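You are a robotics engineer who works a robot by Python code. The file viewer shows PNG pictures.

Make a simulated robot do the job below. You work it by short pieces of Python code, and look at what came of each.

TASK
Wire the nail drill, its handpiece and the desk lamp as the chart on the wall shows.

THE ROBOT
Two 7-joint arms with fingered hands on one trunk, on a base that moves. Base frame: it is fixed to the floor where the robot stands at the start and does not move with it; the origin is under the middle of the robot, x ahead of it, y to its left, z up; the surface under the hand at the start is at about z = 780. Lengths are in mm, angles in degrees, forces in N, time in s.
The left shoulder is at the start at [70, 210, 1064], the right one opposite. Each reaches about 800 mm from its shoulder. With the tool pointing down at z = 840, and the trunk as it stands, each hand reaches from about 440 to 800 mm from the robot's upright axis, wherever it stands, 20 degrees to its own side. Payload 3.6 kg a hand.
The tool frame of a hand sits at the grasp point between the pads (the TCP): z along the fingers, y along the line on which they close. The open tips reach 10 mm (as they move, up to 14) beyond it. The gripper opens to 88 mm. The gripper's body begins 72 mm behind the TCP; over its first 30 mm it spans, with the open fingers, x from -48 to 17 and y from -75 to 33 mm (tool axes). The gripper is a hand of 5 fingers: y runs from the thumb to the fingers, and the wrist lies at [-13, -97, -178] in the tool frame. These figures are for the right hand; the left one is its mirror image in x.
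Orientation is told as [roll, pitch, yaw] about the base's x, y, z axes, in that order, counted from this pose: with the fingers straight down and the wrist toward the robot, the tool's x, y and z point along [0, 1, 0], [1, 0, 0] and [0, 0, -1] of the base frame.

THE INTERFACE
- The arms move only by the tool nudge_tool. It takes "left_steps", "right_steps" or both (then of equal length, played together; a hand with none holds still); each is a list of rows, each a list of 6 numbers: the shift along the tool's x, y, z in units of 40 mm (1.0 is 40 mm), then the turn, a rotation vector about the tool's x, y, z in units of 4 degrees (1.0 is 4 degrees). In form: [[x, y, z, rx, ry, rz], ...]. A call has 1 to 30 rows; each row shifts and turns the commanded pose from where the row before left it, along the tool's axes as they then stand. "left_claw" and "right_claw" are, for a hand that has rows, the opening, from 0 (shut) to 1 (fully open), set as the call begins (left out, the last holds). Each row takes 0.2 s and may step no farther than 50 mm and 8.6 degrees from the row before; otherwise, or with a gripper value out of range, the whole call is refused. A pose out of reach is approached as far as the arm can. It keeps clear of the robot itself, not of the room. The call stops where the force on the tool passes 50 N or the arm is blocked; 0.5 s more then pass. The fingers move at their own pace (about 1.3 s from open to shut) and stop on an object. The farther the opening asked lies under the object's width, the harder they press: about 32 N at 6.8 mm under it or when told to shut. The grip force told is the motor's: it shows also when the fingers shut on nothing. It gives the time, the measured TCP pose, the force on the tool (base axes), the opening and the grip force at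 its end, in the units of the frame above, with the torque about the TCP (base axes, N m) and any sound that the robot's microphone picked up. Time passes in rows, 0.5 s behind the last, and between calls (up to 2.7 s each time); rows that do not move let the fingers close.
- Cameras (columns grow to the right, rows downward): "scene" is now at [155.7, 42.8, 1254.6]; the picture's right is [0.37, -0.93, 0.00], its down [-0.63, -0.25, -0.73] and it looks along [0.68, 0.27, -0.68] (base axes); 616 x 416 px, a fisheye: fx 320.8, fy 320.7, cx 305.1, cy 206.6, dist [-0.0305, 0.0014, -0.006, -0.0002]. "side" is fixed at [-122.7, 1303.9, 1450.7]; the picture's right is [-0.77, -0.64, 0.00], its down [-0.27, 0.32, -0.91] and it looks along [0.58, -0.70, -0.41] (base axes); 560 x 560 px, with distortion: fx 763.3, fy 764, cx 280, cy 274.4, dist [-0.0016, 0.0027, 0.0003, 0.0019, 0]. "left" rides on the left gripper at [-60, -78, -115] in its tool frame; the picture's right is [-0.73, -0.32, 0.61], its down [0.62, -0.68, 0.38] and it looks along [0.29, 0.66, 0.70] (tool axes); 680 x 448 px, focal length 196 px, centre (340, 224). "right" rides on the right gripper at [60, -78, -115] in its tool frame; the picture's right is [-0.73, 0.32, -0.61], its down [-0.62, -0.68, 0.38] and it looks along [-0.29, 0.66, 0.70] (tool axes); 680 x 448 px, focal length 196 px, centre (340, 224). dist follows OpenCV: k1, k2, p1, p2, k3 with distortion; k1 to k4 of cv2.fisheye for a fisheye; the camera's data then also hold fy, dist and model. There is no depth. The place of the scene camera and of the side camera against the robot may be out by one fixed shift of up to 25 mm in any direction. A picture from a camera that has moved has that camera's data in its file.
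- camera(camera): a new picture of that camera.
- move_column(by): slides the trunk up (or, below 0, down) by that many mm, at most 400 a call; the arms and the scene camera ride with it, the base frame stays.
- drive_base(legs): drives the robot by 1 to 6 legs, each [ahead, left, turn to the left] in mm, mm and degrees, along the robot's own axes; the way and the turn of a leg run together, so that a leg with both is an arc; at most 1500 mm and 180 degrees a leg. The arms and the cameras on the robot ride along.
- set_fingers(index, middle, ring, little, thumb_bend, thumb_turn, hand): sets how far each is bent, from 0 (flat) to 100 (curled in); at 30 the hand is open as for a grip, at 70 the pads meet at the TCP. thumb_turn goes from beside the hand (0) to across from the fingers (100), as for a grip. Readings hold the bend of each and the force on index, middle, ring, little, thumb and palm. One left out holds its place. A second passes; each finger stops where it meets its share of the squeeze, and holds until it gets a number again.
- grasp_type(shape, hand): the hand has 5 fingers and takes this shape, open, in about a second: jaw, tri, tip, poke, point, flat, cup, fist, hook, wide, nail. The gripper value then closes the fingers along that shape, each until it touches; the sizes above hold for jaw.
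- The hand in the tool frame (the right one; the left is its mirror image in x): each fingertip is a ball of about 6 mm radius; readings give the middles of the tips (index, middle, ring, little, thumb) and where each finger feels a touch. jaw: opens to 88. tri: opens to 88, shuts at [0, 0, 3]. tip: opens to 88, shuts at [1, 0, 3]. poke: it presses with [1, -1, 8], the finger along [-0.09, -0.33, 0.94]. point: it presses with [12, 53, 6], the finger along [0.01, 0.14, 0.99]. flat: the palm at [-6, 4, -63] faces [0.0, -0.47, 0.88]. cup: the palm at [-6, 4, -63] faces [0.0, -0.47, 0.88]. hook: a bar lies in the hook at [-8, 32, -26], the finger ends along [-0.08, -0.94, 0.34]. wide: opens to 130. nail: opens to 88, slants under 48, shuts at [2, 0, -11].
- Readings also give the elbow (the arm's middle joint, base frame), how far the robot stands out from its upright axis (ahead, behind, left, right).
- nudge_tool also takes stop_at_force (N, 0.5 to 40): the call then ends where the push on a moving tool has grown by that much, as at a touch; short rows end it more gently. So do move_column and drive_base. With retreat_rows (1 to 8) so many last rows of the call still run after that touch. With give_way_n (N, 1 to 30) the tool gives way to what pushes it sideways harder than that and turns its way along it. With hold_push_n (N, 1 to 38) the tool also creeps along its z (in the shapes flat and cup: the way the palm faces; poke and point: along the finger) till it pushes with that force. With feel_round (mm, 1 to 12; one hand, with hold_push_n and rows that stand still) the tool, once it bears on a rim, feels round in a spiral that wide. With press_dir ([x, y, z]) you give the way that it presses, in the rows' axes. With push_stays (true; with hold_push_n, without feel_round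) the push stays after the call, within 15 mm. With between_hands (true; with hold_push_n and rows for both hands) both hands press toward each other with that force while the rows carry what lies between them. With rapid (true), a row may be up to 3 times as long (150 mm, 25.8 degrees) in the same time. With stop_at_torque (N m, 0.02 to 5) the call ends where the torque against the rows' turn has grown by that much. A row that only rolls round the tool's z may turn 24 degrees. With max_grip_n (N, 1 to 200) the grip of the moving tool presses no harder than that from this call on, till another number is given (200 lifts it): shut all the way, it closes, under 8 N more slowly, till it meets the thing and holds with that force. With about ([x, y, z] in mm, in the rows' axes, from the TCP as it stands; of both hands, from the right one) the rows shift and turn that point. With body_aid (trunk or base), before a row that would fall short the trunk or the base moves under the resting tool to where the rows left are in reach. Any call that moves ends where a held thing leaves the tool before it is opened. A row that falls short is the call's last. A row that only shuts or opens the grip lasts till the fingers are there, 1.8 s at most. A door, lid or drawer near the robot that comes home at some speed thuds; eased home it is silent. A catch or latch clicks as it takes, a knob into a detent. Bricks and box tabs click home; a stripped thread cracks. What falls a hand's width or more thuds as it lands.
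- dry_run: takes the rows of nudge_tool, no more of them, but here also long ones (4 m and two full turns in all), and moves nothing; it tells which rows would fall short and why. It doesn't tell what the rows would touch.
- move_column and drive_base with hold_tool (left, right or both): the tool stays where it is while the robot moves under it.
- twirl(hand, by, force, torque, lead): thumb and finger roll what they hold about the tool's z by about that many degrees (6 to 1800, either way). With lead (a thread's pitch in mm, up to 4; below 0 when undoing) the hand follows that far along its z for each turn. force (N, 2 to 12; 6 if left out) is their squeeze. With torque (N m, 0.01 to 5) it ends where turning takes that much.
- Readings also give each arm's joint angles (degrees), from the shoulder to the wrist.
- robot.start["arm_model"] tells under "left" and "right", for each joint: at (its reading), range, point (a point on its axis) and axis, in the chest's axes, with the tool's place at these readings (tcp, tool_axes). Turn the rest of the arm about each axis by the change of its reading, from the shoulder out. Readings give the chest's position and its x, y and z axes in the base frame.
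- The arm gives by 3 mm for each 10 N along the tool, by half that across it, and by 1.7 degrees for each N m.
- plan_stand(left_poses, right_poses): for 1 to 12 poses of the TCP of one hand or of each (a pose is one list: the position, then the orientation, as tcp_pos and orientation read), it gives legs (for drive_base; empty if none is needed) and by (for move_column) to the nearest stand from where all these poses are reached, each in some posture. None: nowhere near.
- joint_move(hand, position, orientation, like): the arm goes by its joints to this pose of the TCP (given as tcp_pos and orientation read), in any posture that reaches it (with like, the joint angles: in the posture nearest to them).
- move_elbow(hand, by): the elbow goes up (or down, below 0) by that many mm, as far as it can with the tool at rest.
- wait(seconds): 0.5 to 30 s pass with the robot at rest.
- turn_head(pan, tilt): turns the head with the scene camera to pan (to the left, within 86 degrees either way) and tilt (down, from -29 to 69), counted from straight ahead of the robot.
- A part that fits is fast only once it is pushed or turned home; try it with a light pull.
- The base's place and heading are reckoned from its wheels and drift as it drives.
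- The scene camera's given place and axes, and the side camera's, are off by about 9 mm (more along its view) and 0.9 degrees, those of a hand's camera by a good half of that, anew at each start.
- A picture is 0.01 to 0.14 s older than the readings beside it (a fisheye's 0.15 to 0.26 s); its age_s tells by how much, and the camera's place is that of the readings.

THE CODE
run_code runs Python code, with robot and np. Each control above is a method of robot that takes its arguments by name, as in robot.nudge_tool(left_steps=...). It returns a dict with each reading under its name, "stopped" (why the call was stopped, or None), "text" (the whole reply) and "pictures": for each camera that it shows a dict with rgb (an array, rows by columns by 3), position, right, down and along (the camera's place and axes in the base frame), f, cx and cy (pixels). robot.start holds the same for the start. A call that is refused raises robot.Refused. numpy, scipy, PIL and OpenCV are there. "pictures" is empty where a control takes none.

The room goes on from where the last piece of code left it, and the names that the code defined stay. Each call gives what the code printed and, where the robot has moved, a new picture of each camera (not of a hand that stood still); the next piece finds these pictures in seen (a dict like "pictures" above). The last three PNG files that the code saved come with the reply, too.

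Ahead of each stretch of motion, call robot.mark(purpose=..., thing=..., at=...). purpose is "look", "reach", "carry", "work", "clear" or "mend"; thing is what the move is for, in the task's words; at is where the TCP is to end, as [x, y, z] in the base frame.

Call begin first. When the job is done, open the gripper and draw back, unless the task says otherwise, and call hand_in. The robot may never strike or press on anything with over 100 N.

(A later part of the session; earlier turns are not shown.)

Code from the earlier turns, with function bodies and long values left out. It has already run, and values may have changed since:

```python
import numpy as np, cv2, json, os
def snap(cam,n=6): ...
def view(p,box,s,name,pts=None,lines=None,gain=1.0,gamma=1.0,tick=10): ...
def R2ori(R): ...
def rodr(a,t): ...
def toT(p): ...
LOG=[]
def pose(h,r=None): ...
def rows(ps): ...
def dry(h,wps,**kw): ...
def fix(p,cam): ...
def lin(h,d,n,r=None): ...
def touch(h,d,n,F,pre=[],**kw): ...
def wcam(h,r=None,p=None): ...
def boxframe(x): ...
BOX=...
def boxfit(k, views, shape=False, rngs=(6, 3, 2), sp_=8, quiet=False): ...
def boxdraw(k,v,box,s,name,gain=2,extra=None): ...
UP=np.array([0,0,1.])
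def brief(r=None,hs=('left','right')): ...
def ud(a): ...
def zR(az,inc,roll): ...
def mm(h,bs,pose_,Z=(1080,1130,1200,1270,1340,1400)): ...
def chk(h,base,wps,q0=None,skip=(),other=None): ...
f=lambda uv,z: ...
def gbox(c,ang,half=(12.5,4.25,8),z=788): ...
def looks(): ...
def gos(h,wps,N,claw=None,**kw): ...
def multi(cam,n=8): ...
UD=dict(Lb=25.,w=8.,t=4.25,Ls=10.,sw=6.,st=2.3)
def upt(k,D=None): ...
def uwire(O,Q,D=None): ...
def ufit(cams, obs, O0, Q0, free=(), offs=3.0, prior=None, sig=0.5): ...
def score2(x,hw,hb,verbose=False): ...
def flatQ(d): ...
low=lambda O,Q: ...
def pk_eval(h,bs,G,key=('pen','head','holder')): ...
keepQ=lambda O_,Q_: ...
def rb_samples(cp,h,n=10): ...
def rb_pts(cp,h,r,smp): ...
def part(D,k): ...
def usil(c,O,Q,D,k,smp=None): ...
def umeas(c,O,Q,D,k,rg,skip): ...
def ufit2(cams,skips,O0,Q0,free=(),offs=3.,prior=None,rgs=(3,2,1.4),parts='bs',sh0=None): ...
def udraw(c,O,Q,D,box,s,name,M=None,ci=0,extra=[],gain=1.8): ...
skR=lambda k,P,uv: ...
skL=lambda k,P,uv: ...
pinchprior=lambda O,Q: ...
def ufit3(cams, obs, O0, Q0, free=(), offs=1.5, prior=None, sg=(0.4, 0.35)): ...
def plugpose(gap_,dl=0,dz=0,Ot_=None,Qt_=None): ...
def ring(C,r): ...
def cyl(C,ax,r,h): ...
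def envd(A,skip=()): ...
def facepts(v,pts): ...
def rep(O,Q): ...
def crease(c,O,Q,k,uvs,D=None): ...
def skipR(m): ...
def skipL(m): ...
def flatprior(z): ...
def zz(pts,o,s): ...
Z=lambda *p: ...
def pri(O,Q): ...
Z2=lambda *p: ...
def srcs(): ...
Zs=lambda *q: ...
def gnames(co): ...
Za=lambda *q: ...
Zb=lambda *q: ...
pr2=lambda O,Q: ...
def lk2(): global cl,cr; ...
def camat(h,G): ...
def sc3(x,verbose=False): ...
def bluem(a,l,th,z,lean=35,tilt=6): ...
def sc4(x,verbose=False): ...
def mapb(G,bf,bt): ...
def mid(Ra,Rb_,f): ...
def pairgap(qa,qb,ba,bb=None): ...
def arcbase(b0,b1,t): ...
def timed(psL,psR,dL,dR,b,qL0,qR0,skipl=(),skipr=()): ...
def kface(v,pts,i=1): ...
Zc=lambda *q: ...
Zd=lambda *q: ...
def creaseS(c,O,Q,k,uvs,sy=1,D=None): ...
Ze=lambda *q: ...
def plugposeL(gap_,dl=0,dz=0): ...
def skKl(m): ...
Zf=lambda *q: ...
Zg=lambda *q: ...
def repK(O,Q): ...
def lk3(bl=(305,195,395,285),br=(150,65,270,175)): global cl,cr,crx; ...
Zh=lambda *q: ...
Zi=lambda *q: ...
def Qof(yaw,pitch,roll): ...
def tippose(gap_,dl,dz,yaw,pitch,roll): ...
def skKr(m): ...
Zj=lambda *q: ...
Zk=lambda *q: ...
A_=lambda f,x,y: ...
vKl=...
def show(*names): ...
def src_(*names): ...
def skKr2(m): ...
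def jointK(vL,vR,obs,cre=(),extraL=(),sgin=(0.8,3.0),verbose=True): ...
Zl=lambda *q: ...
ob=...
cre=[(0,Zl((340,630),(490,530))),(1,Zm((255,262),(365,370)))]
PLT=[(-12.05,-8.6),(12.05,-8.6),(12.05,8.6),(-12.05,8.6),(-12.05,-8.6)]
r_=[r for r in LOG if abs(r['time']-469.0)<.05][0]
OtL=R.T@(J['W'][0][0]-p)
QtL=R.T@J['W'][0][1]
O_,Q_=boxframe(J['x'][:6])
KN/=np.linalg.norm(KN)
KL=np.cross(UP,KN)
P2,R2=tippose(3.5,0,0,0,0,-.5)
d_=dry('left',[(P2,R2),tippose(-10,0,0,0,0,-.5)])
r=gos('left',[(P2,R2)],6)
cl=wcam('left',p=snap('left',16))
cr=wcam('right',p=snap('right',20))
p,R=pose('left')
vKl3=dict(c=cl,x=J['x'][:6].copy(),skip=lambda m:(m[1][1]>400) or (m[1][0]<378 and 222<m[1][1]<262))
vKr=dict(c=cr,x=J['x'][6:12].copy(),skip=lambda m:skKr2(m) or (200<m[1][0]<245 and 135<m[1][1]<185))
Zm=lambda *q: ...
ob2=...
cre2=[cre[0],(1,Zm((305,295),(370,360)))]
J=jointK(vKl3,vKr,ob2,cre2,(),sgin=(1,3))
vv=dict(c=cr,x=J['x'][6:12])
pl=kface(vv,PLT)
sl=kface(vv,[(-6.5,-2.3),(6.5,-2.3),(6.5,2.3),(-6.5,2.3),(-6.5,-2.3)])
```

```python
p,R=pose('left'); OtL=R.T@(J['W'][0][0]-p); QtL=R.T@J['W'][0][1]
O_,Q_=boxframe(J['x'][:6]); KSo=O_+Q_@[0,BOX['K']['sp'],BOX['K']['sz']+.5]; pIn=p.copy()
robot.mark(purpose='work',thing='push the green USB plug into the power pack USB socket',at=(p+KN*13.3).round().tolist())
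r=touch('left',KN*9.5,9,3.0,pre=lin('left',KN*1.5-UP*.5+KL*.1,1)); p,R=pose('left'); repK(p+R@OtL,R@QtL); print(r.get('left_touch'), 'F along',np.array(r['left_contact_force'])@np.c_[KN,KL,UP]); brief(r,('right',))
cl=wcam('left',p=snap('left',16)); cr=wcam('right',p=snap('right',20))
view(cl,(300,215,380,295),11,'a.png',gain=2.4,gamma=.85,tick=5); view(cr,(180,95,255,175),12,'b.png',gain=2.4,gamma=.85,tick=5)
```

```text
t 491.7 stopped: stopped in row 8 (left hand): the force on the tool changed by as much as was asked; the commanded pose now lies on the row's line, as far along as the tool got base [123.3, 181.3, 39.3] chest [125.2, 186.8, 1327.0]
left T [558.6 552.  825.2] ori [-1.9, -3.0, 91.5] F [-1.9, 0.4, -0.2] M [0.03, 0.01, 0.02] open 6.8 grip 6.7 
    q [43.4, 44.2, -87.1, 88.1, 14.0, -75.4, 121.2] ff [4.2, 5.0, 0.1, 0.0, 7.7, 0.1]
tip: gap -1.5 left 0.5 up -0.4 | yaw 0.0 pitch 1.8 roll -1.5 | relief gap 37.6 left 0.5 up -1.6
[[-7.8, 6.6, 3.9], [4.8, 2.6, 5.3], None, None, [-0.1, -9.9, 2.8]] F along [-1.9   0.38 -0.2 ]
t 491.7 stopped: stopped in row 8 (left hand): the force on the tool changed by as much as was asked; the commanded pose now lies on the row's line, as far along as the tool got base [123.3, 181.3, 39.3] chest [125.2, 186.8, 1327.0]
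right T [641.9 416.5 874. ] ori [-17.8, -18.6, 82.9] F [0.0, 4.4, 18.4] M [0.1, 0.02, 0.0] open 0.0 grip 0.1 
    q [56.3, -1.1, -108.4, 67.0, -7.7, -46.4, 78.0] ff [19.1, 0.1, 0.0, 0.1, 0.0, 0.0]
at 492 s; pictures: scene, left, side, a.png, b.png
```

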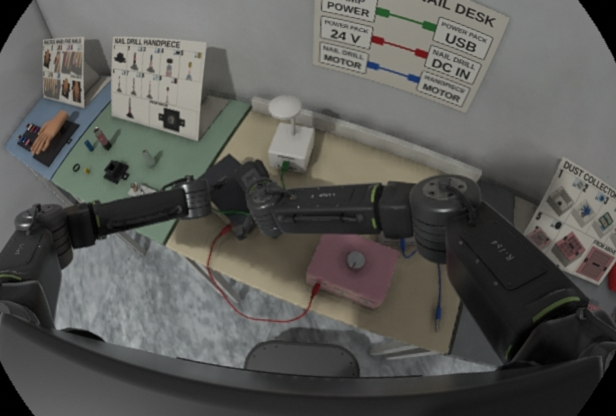

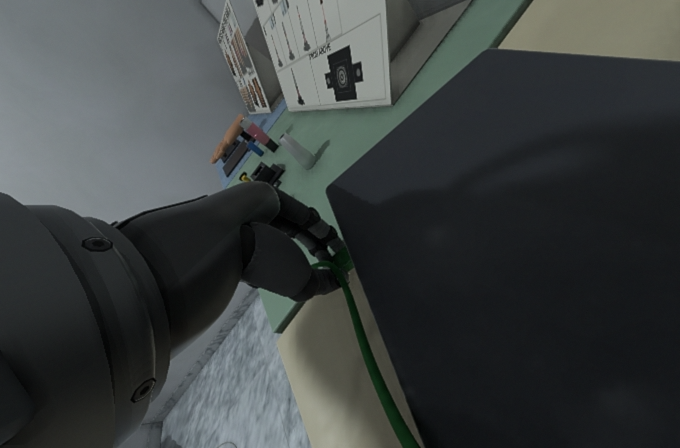

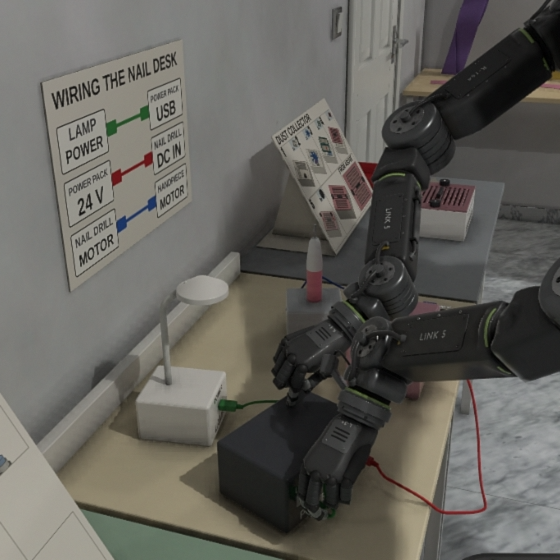

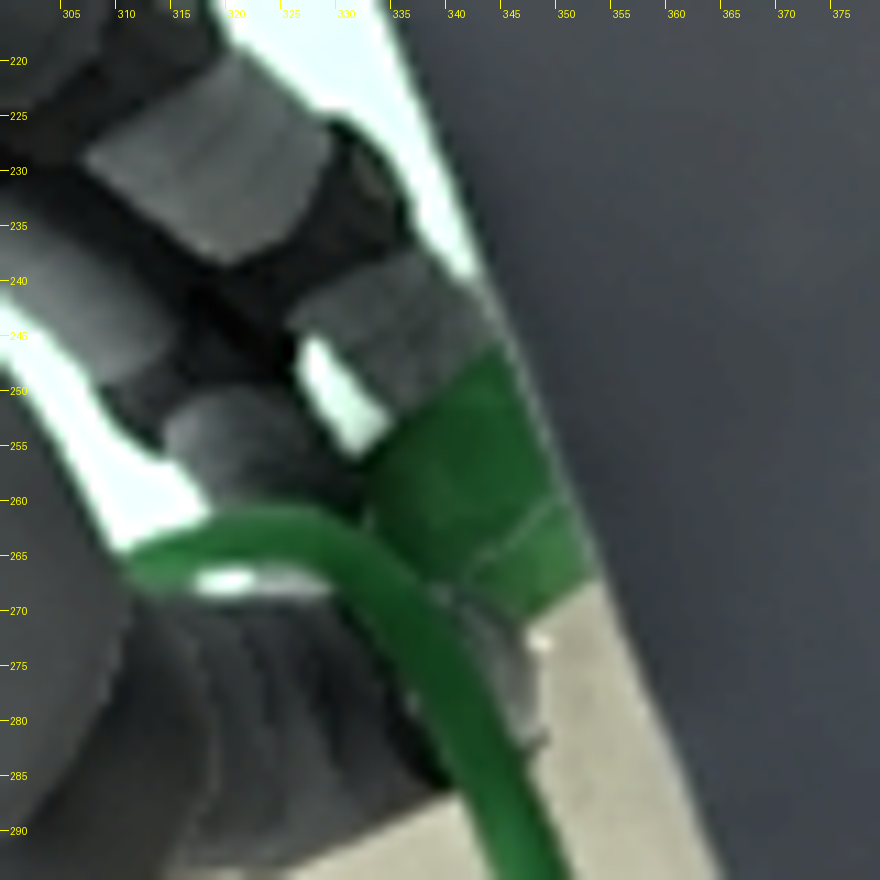

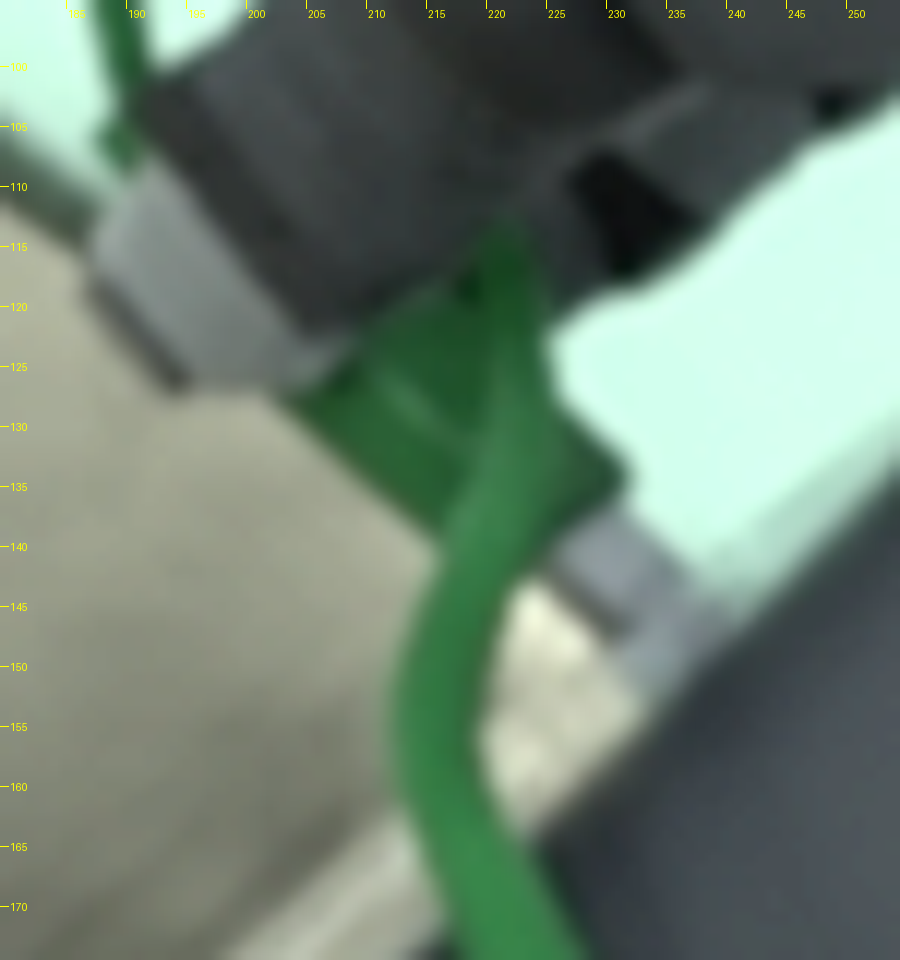

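```python
vKl3=dict(c=cl,x=J['x'][:6].copy(),skip=lambda m:(m[1][1]>380) or (m[1][0]<378 and 232<m[1][1]<270)); vKr=dict(c=cr,x=J['x'][6:12].copy(),skip=lambda m:skKr2(m) or (200<m[1][0]<245 and 135<m[1][1]<185)); boxfit('K',[vKl3,vKr],rngs=(6,4,2,1.5),sp_=2)
Zl=lambda *q:zz(q,(300,215),11); Zm=lambda *q:zz(q,(180,95),12)
ob3=[(0,'b',(0,1,1),Zl((372,452),(490,352))),(0,'b',(0,-1,-1),Zl((535,612),(590,581))),(1,'b',(0,1,1),Zm((570,410),(620,455))),(1,'b',(0,-1,-1),Zm((300,428),(430,545))),(1,'b',(1,1,1),Zm((615,502),(565,532))),(1,'s',(0,1,1),Zm((640,520),(680,558))),(1,'s',(0,-1,-1),Zm((550,592),(600,637)))]
J3=jointK(vKl3,vKr,ob3,[(0,Zl((480,563),(550,505))),(1,Zm((380,378),(430,425)))],(),sgin=(1,3))
vv=dict(c=cr,x=J3['x'][6:12]); pl=kface(vv,PLT); sl=kface(vv,[(-6.5,-2.3),(6.5,-2.3),(6.5,2.3),(-6.5,2.3),(-6.5,-2.3)])
udraw(cr,*J3['W'][1],UD,(205,120,250,165),20,'b.png',gain=2.4,extra=[pl,sl])
```

```text
view 0 n 27 [563.68 488.46 781.36] [-22.16   0.22  -0.02] sd [0.17 0.41 0.36 0.18]
 view 1 n 42 [565.6  488.39 781.51] [-22.26  -0.     0.34] sd [0.18 0.35 0.6  0.16]
tip gap -1.54 left 0.27 up 2.63 | yaw -0.5 pitch 7.3 roll -4.6 sd pos [0.33 0.98 0.79] sd roll,pitch,yaw [1.6 1.8 2.1]
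 box L [563.6 488.5 781.4] [-22.16   0.25   0.04]  box R [565.6 488.4 781.4] [-22.27   0.05   0.29]
 in hand [-21.1  -2.1   4.1]  res [[0.3, 0.5], [-1.6, 0.3], [0.2, -0.0], [-0.3, 0.4], [0.4, -0.6], [0.0, 0.2], [-0.9, -0.7], [-0.3, -0.4], [1.2, 1.5]]
at 492 s; pictures: b.png
```

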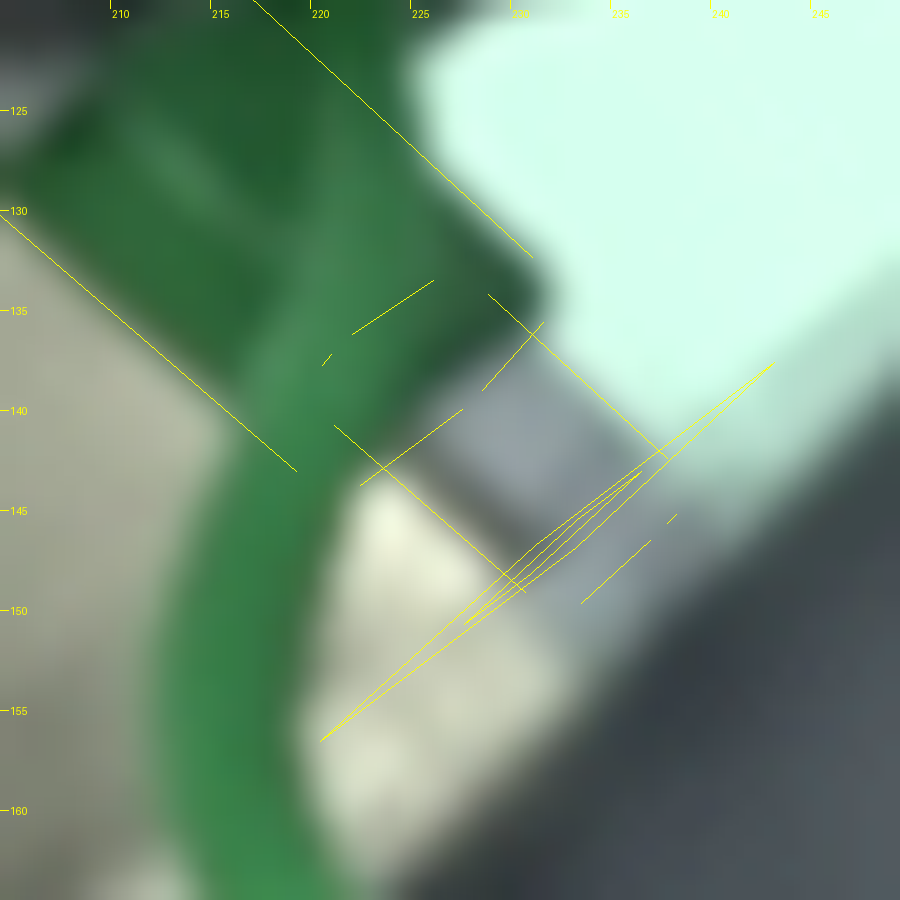

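```python
p,R=pose('left'); R3=rodr(KN,np.radians(1.5))@R; rw=rows([(p,R),(p+UP*1.5+KN*.1,mid(R,R3,.5)),(p+UP*2.9+KN*.3,R3)])
r=touch('left',KN*4,5,3.0,pre=rw); p,R=pose('left'); repK(p+R@OtL,R@QtL); print(r.get('left_touch'), 'F along',np.array(r['left_contact_force'])@np.c_[KN,KL,UP])
cl=wcam('left',p=snap('left',16)); cr=wcam('right',p=snap('right',20))
view(cl,(300,215,380,295),11,'a.png',gain=2.4,gamma=.85,tick=5); view(cr,(180,95,255,175),12,'b.png',gain=2.4,gamma=.85,tick=5)
```

```text
t 493.7 stopped: stopped in row 7 (left hand): the force on the tool changed by as much as was asked; the commanded pose now lies on the row's line, as far along as the tool got base [123.4, 181.3, 39.3] chest [125.1, 186.9, 1327.0]
left T [560.9 552.2 827.8] ori [-1.9, -4.9, 91.4] F [-1.3, 0.3, -0.5] M [0.01, 0.0, 0.02] open 5.8 grip 7.5 
    q [43.2, 44.0, -87.2, 88.6, 12.3, -77.0, 121.9] ff [4.8, 4.9, 0.0, 0.0, 8.5, 0.1]
tip: gap -3.5 left 1.6 up 2.2 | yaw -0.1 pitch 1.7 roll 0.4 | relief gap 35.5 left 1.7 up 1.0
[[-8.0, 7.3, 2.4], [6.2, 1.7, 4.9], None, None, [0.3, -10.3, 2.8]] F along [-1.3   0.29 -0.5 ]
at 494 s; pictures: scene, left, side, a.png, b.png
```

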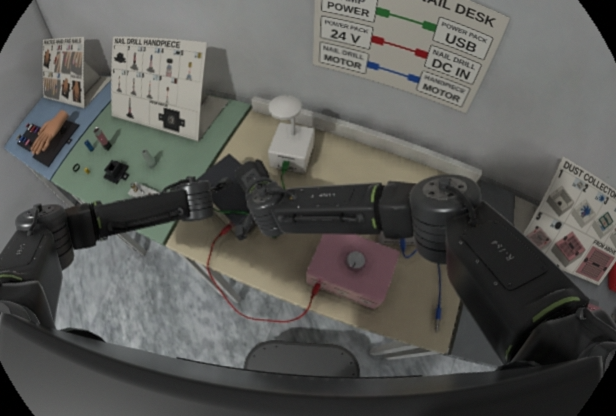

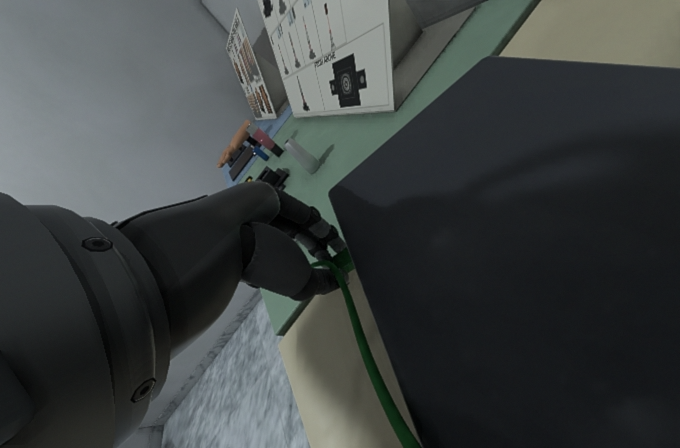

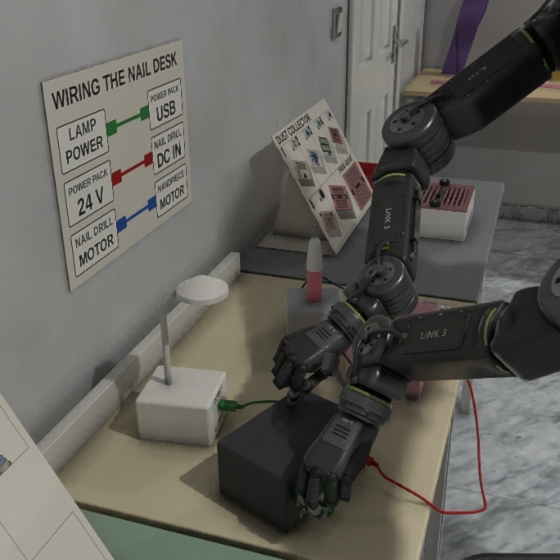

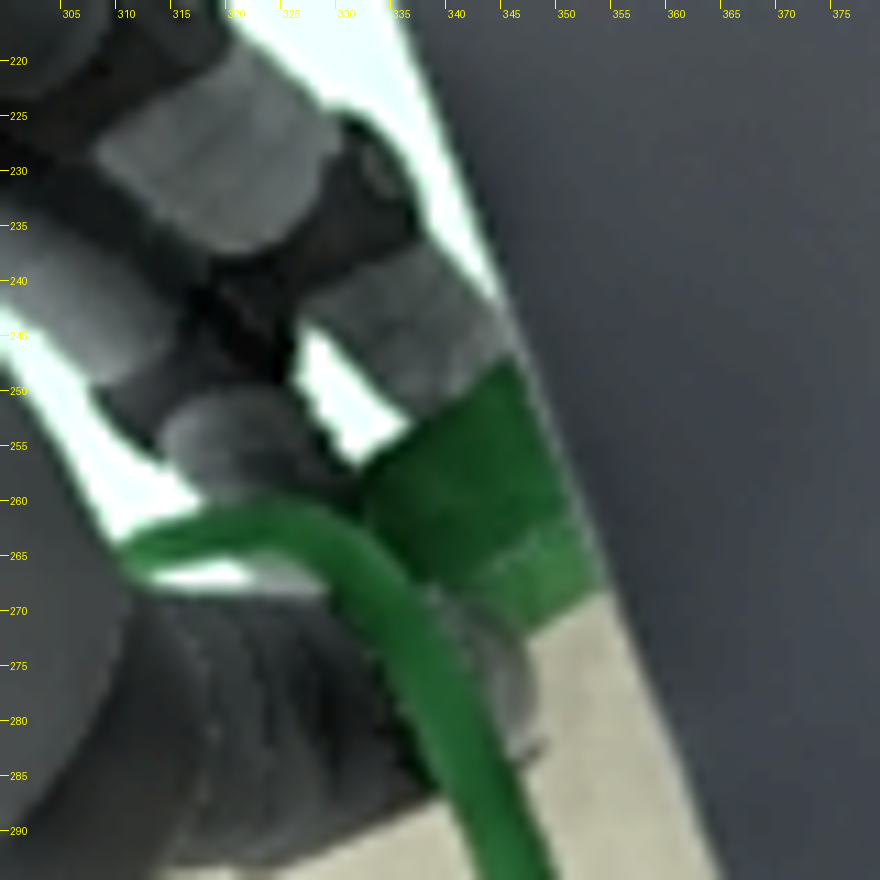

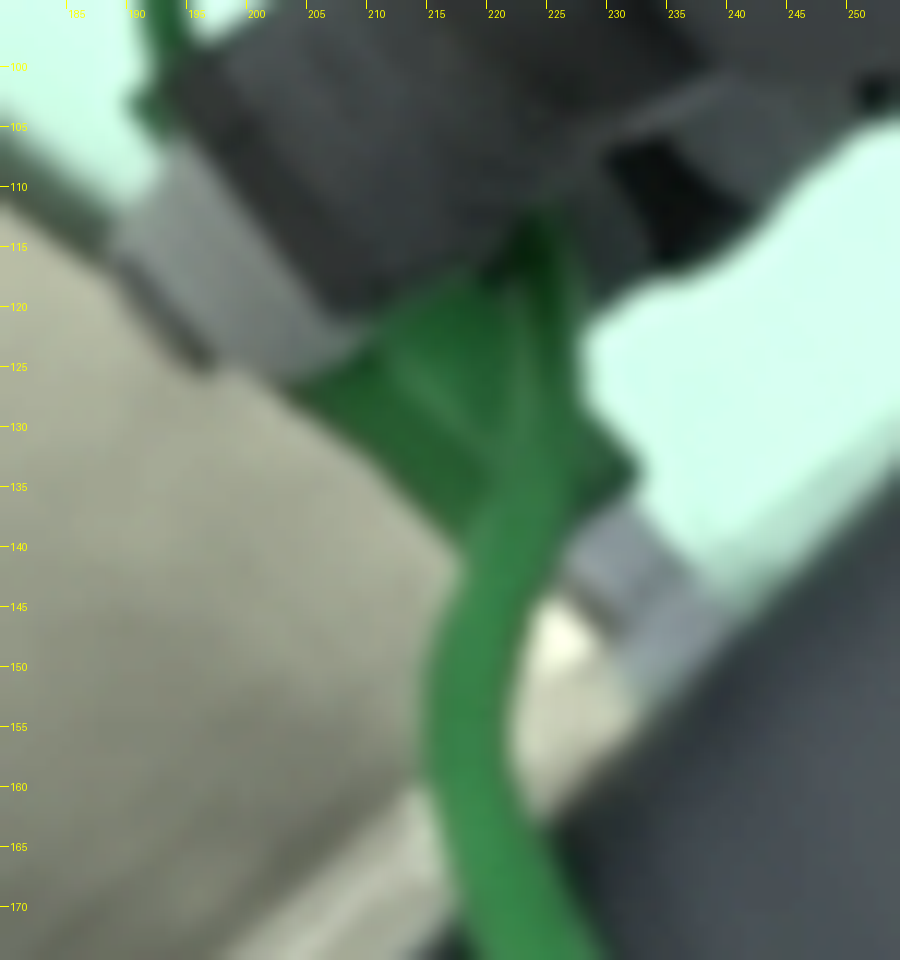

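```python
def refK():
    global vKl3,vKr
    vKl3=dict(c=cl,x=J['x'][:6].copy(),skip=lambda m:(m[1][1]>380) or (m[1][0]<378 and 232<m[1][1]<270)); vKr=dict(c=cr,x=J['x'][6:12].copy(),skip=lambda m:skKr2(m) or (200<m[1][0]<245 and 135<m[1][1]<185)); boxfit('K',[vKl3,vKr],rngs=(6,4,2,1.5),sp_=2)
refK()
ob3=[(0,'b',(0,1,1),Zl((372,455),(500,357))),(0,'b',(0,-1,-1),Zl((535,635),(595,595))),(1,'b',(0,1,1),Zm((597,415),(630,452))),(1,'b',(0,-1,-1),Zm((375,465),(450,545))),(1,'b',(1,1,1),Zm((628,500),(582,532))),(1,'s',(0,1,1),Zm((650,520),(690,560))),(1,'s',(0,-1,-1),Zm((568,598),(605,635)))]
J3=jointK(vKl3,vKr,ob3,[(0,Zl((490,570),(555,522))),(1,Zm((405,375),(470,445)))],(),sgin=(1.5,5))
vv=dict(c=cr,x=J3['x'][6:12]); pl=kface(vv,PLT); sl=kface(vv,[(-6.5,-2.3),(6.5,-2.3),(6.5,2.3),(-6.5,2.3),(-6.5,-2.3)])
udraw(cr,*J3['W'][1],UD,(195,115,250,165),18,'b.png',gain=2.4,extra=[pl,sl])
for i in range(157,164): r_=LOG[i]; print(i,toT(r_['right_tcp_pos']).round(1),r_['right_contact_force'],r_['stopped'])
```

```text
view 0 n 27 [565.16 488.23 780.92] [-22.3    0.36  -0.01] sd [0.18 0.43 0.37 0.18]
 view 1 n 42 [565.55 488.48 781.47] [-22.24  -0.01   0.33] sd [0.18 0.35 0.6  0.16]
tip gap -1.97 left 0.94 up 2.49 | yaw -0.6 pitch 3.0 roll -3.1 sd pos [0.33 1.18 0.92] sd roll,pitch,yaw [1.8 2.1 2.4]
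 box L [565.1 488.2 781. ] [-22.3    0.4    0.08]  box R [565.6 488.5 781.3] [-22.27   0.03   0.25]
 in hand [-20.9  -2.4   6.4]  res [[-0.6, -0.5], [0.3, 0.7], [0.2, 0.6], [-0.8, 0.3], [0.2, -0.3], [0.4, 0.3], [-1.1, -1.0], [-0.2, -0.3], [1.3, 1.7]]
157 [646.7 428.1 871.8] [-0.3, 0.6, 0.3] None
158 [711.7 383.3 821.7] [-0.2, 0.5, -1.4] None
159 [714.7 383.  812.8] [-1.1, -0.8, 0.2] None
160 [720.9 384.1 814.3] [-1.4, -1.0, -0.4] stopped in row 8 (right hand): the force on the tool changed by as much as was asked; the commanded pose now lies on the row's line, as far along as the tool got
161 [724.  383.3 813.8] [-3.9, -2.3, 1.5] stopped in row 9 (right hand): the force on the tool changed by as much as was asked; the commanded pose now lies on the row's line, as far along as the tool got
162 [730.  384.5 812.8] [-5.7, -1.8, 0.4] stopped in row 10 (right hand): the force on the tool changed by as much as was asked; the commanded pose now lies on the row's line, as far along as the tool got
163 [725.2 384.9 815. ] [1.0, 0.4, 0.2] None
at 494 s; pictures: b.png
```

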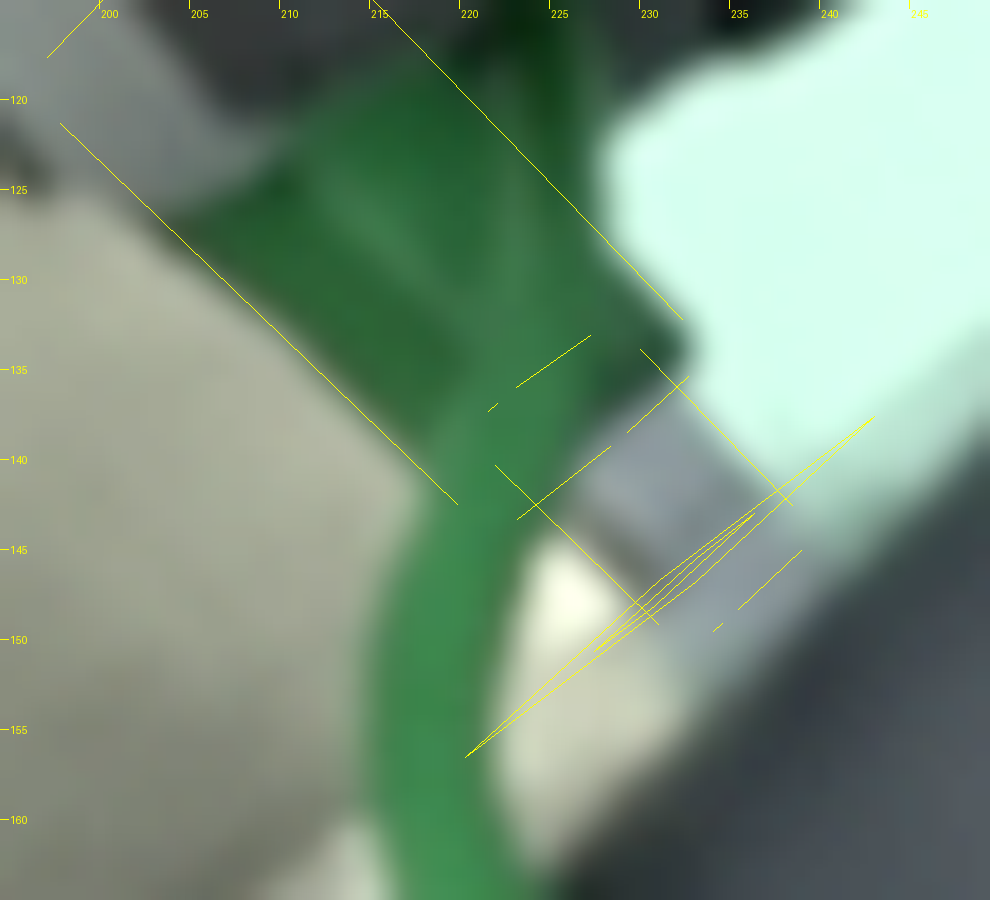

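```python
r=touch('left',KN*9+UP*.6,10,6.5); p,R=pose('left'); repK(p+R@OtL,R@QtL); print(r.get('left_touch'), 'F along',np.array(r['left_contact_force'])@np.c_[KN,KL,UP]); brief(r,('right',))
cl=wcam('left',p=snap('left',16)); cr=wcam('right',p=snap('right',20))
view(cl,(300,215,380,295),11,'a.png',gain=2.4,gamma=.85,tick=5); view(cr,(180,95,255,175),12,'b.png',gain=2.4,gamma=.85,tick=5)
```

```text
t 496.0 stopped: stopped in row 9 (left hand): the force on the tool changed by as much as was asked; the commanded pose now lies on the row's line, as far along as the tool got base [123.4, 181.3, 39.3] chest [125.1, 187.0, 1327.0]
left T [561.4 552.  829.6] ori [-1.7, -4.9, 91.8] F [-3.4, 0.3, -1.8] M [-0.02, 0.04, -0.02] open 5.8 grip 7.4 
    q [43.3, 43.5, -86.8, 88.2, 12.4, -77.4, 121.5] ff [4.5, 5.6, 0.0, 0.0, 8.4, 0.1]
tip: gap -4.1 left 1.8 up 3.8 | yaw 0.3 pitch 1.5 roll 0.4 | relief gap 34.9 left 1.6 up 2.8
[[-7.8, 5.7, 3.3], [6.3, 3.8, 4.9], None, None, [0.8, -9.8, 3.3]] F along [-3.4   0.27 -1.8 ]
t 496.0 stopped: stopped in row 9 (left hand): the force on the tool changed by as much as was asked; the commanded pose now lies on the row's line, as far along as the tool got base [123.4, 181.3, 39.3] chest [125.1, 187.0, 1327.0]
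right T [641.9 416.6 874. ] ori [-17.7, -18.5, 82.9] F [-0.5, 4.8, 19.4] M [0.12, 0.03, 0.04] open 0.0 grip 0.0 
    q [56.3, -1.1, -108.4, 67.0, -7.7, -46.4, 78.0] ff [19.3, 0.0, 0.1, 0.1, 0.0, 0.0]
at 496 s; pictures: scene, side, a.png, b.png
```

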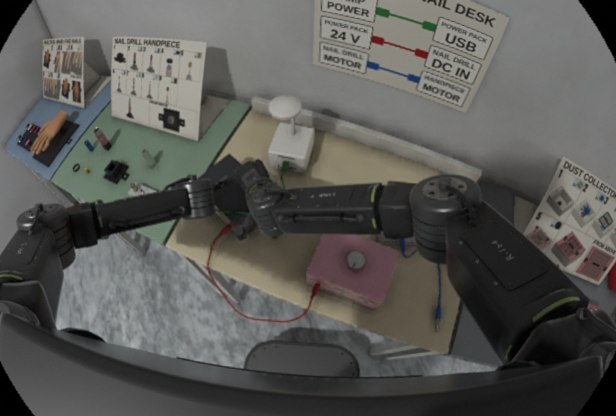

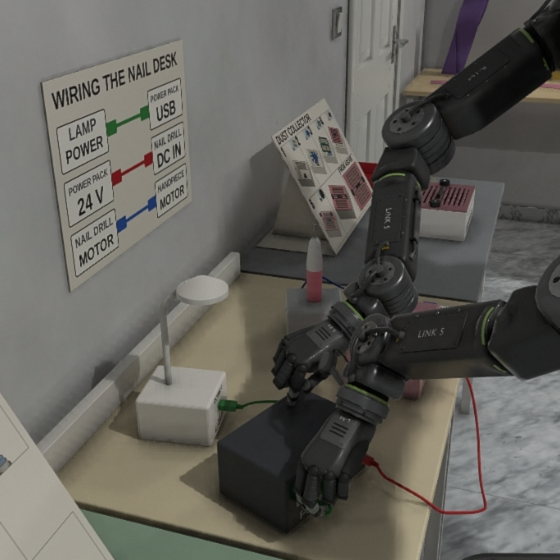

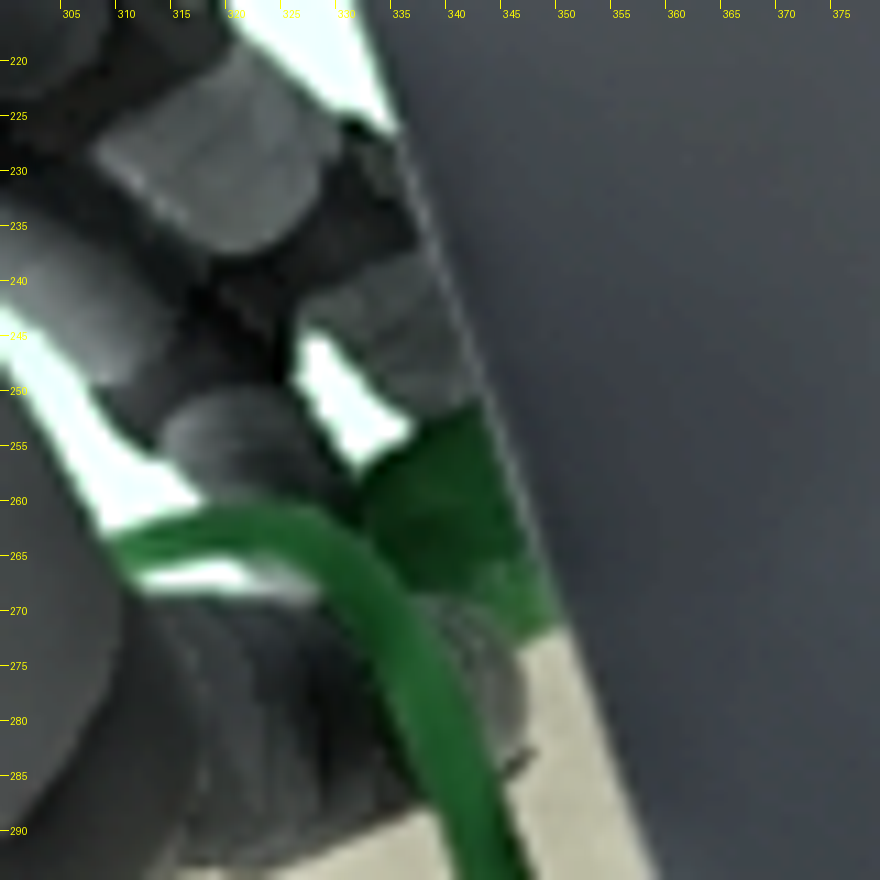

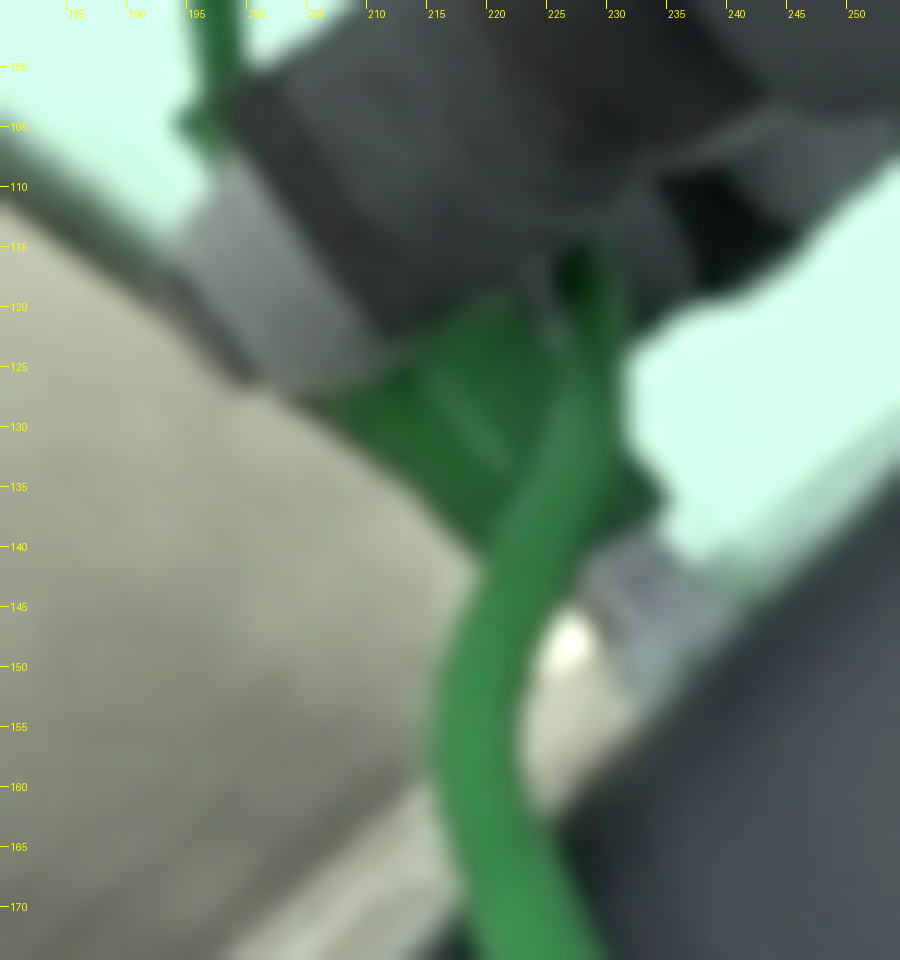

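```python
r=touch('left',KN*9,10,9,pre=lin('left',KN*1.0-UP*1.3-KL*.3,1)); p,R=pose('left'); repK(p+R@OtL,R@QtL); print(r.get('left_touch'), 'F along',np.array(r['left_contact_force'])@np.c_[KN,KL,UP]); brief(r,('right',))
cl=wcam('left',p=snap('left',16)); cr=wcam('right',p=snap('right',20))
view(cl,(300,215,380,295),11,'a.png',gain=2.4,gamma=.85,tick=5); view(cr,(180,95,255,175),12,'b.png',gain=2.4,gamma=.85,tick=5)
```

```text
t 498.1 stopped: stopped in row 8 (left hand): the force on the tool changed by as much as was asked; the commanded pose now lies on the row's line, as far along as the tool got base [123.4, 181.3, 39.3] chest [124.7, 185.3, 1328.2]
left T [562.9 551.7 828.6] ori [-1.6, -4.9, 91.9] F [-5.3, 2.1, -0.5] M [0.03, 0.04, 0.0] open 5.9 grip 7.6 
    q [43.1, 43.0, -86.5, 87.5, 12.4, -77.5, 121.3] ff [5.0, 7.1, 0.1, 0.0, 8.1, 0.0]
tip: gap -5.6 left 2.2 up 2.8 | yaw 0.4 pitch 1.4 roll 0.4 | relief gap 33.4 left 1.9 up 1.8
[[-7.7, 6.2, 3.0], [5.8, 2.5, 5.5], None, None, [1.1, -9.7, 3.6]] F along [-5.32  2.05 -0.5 ]
t 498.1 stopped: stopped in row 8 (left hand): the force on the tool changed by as much as was asked; the commanded pose now lies on the row's line, as far along as the tool got base [123.4, 181.3, 39.3] chest [124.7, 185.3, 1328.2]
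right T [641.9 416.5 874. ] ori [-17.7, -18.5, 82.9] F [-0.6, 3.8, 19.3] M [0.08, 0.04, -0.01] open 0.0 grip 0.0 
    q [56.3, -1.1, -108.4, 67.0, -7.7, -46.3, 78.0] ff [18.9, 0.1, 0.0, 0.0, 0.0, 0.0]
at 498 s; pictures: scene, side, a.png, b.png
```

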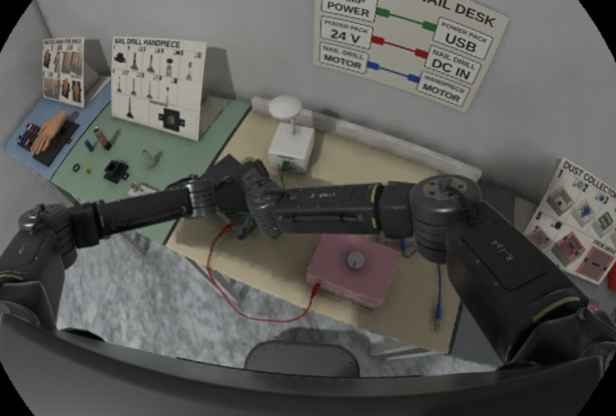

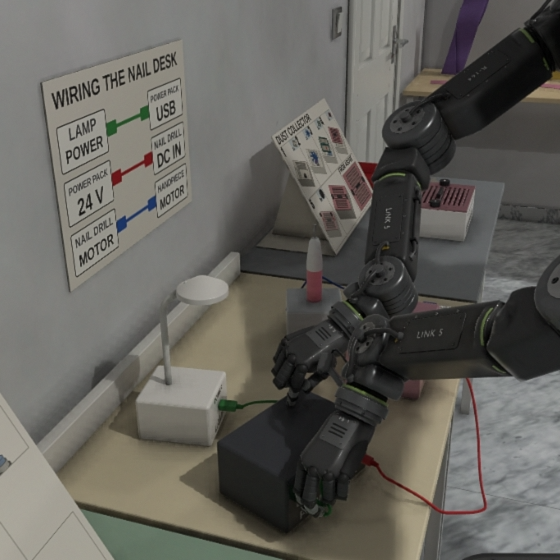

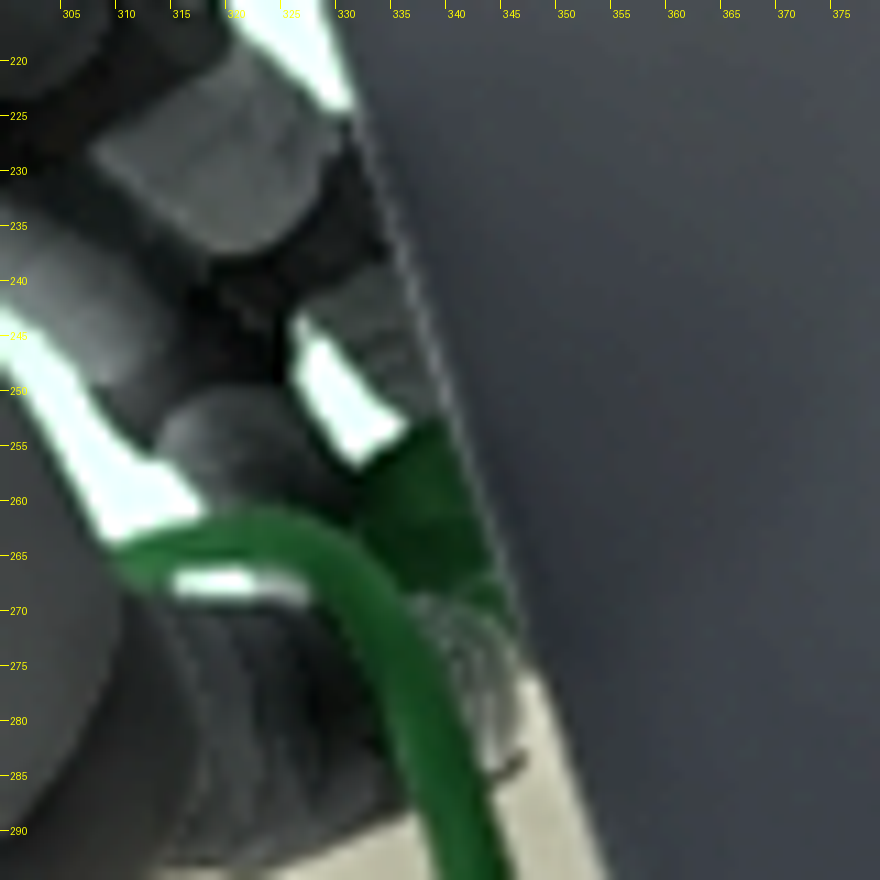

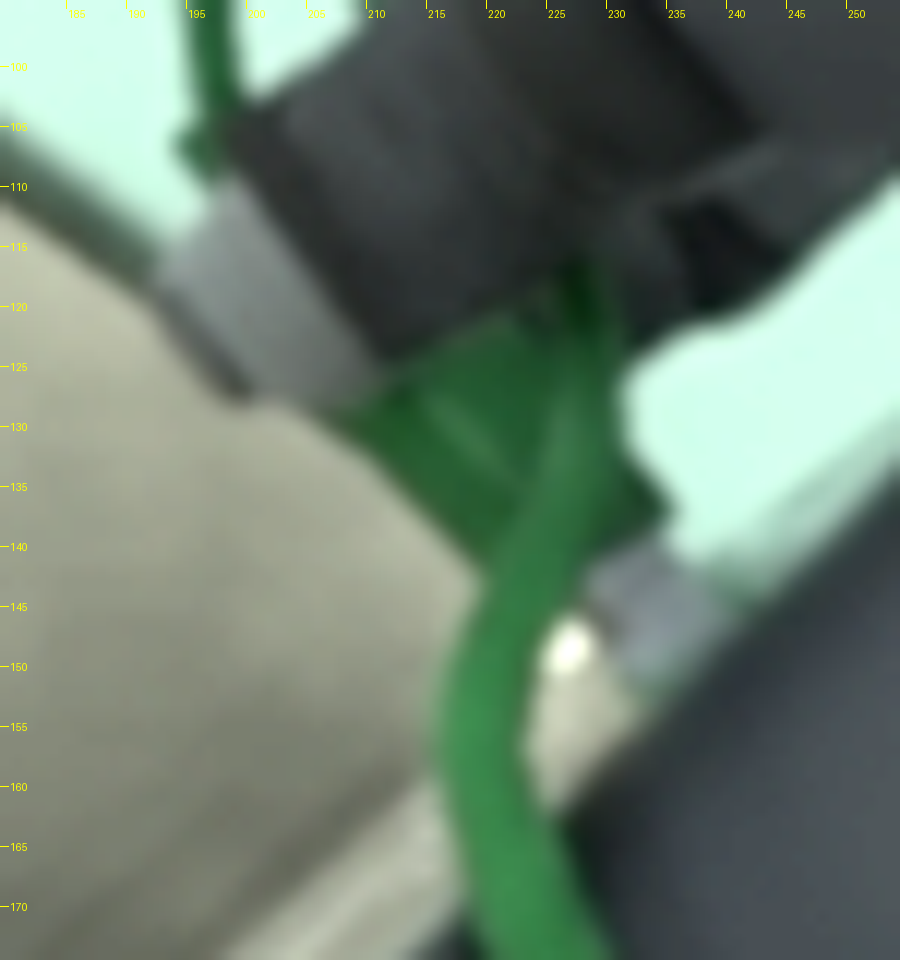

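```python
refK()
ob3=[(0,'b',(0,1,1),Zl((372,455),(435,420))),(1,'b',(0,1,1),Zm((640,462),(668,497))),(1,'b',(0,-1,-1),Zm((380,475),(470,570))),(1,'b',(1,1,1),Zm((660,532),(605,558))),(1,'s',(0,1,1),Zm((680,555),(700,575))),(1,'s',(0,-1,-1),Zm((590,625),(608,642)))]
J3=jointK(vKl3,vKr,ob3,[(0,Zl((470,585))),(1,Zm((425,400),(505,480)))],(),sgin=(1.5,5))
vv=dict(c=cr,x=J3['x'][6:12]); pl=kface(vv,PLT); sl=kface(vv,[(-6.5,-2.3),(6.5,-2.3),(6.5,2.3),(-6.5,2.3),(-6.5,-2.3)])
udraw(cr,*J3['W'][1],UD,(195,115,250,165),18,'b.png',gain=2.4,extra=[pl,sl]); view(cr,(150,20,330,200),5.5,'a.png',gain=2.4,gamma=.8)
ss=fix(snap('side',16),'side'); view(ss,(280,450,360,535),11,'c.png',gain=2,tick=10)
```

```text
view 0 n 27 [563.42 488.4  782.04] [-22.12   0.26  -0.06] sd [0.17 0.44 0.35 0.2 ]
 view 1 n 42 [565.28 488.34 781.4 ] [-22.18  -0.01   0.35] sd [0.17 0.35 0.6  0.15]
tip gap -4.69 left -0.02 up 2.86 | yaw -4.5 pitch 4.9 roll -3.3 sd pos [0.35 1.54 1.08] sd roll,pitch,yaw [2.  2.4 2.9]
 box L [563.4 488.4 782.1] [-22.11   0.32   0.01]  box R [565.3 488.4 781.3] [-22.19   0.01   0.31]
 in hand [-19.7  -3.7   5.8]  res [[-0.8, 0.9], [-0.1, 0.6], [-0.4, 0.6], [0.3, -0.5], [0.2, 0.1], [-1.0, -1.1], [-0.5], [1.5, 1.4]]
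at 498 s; pictures: b.png, a.png, c.png
```

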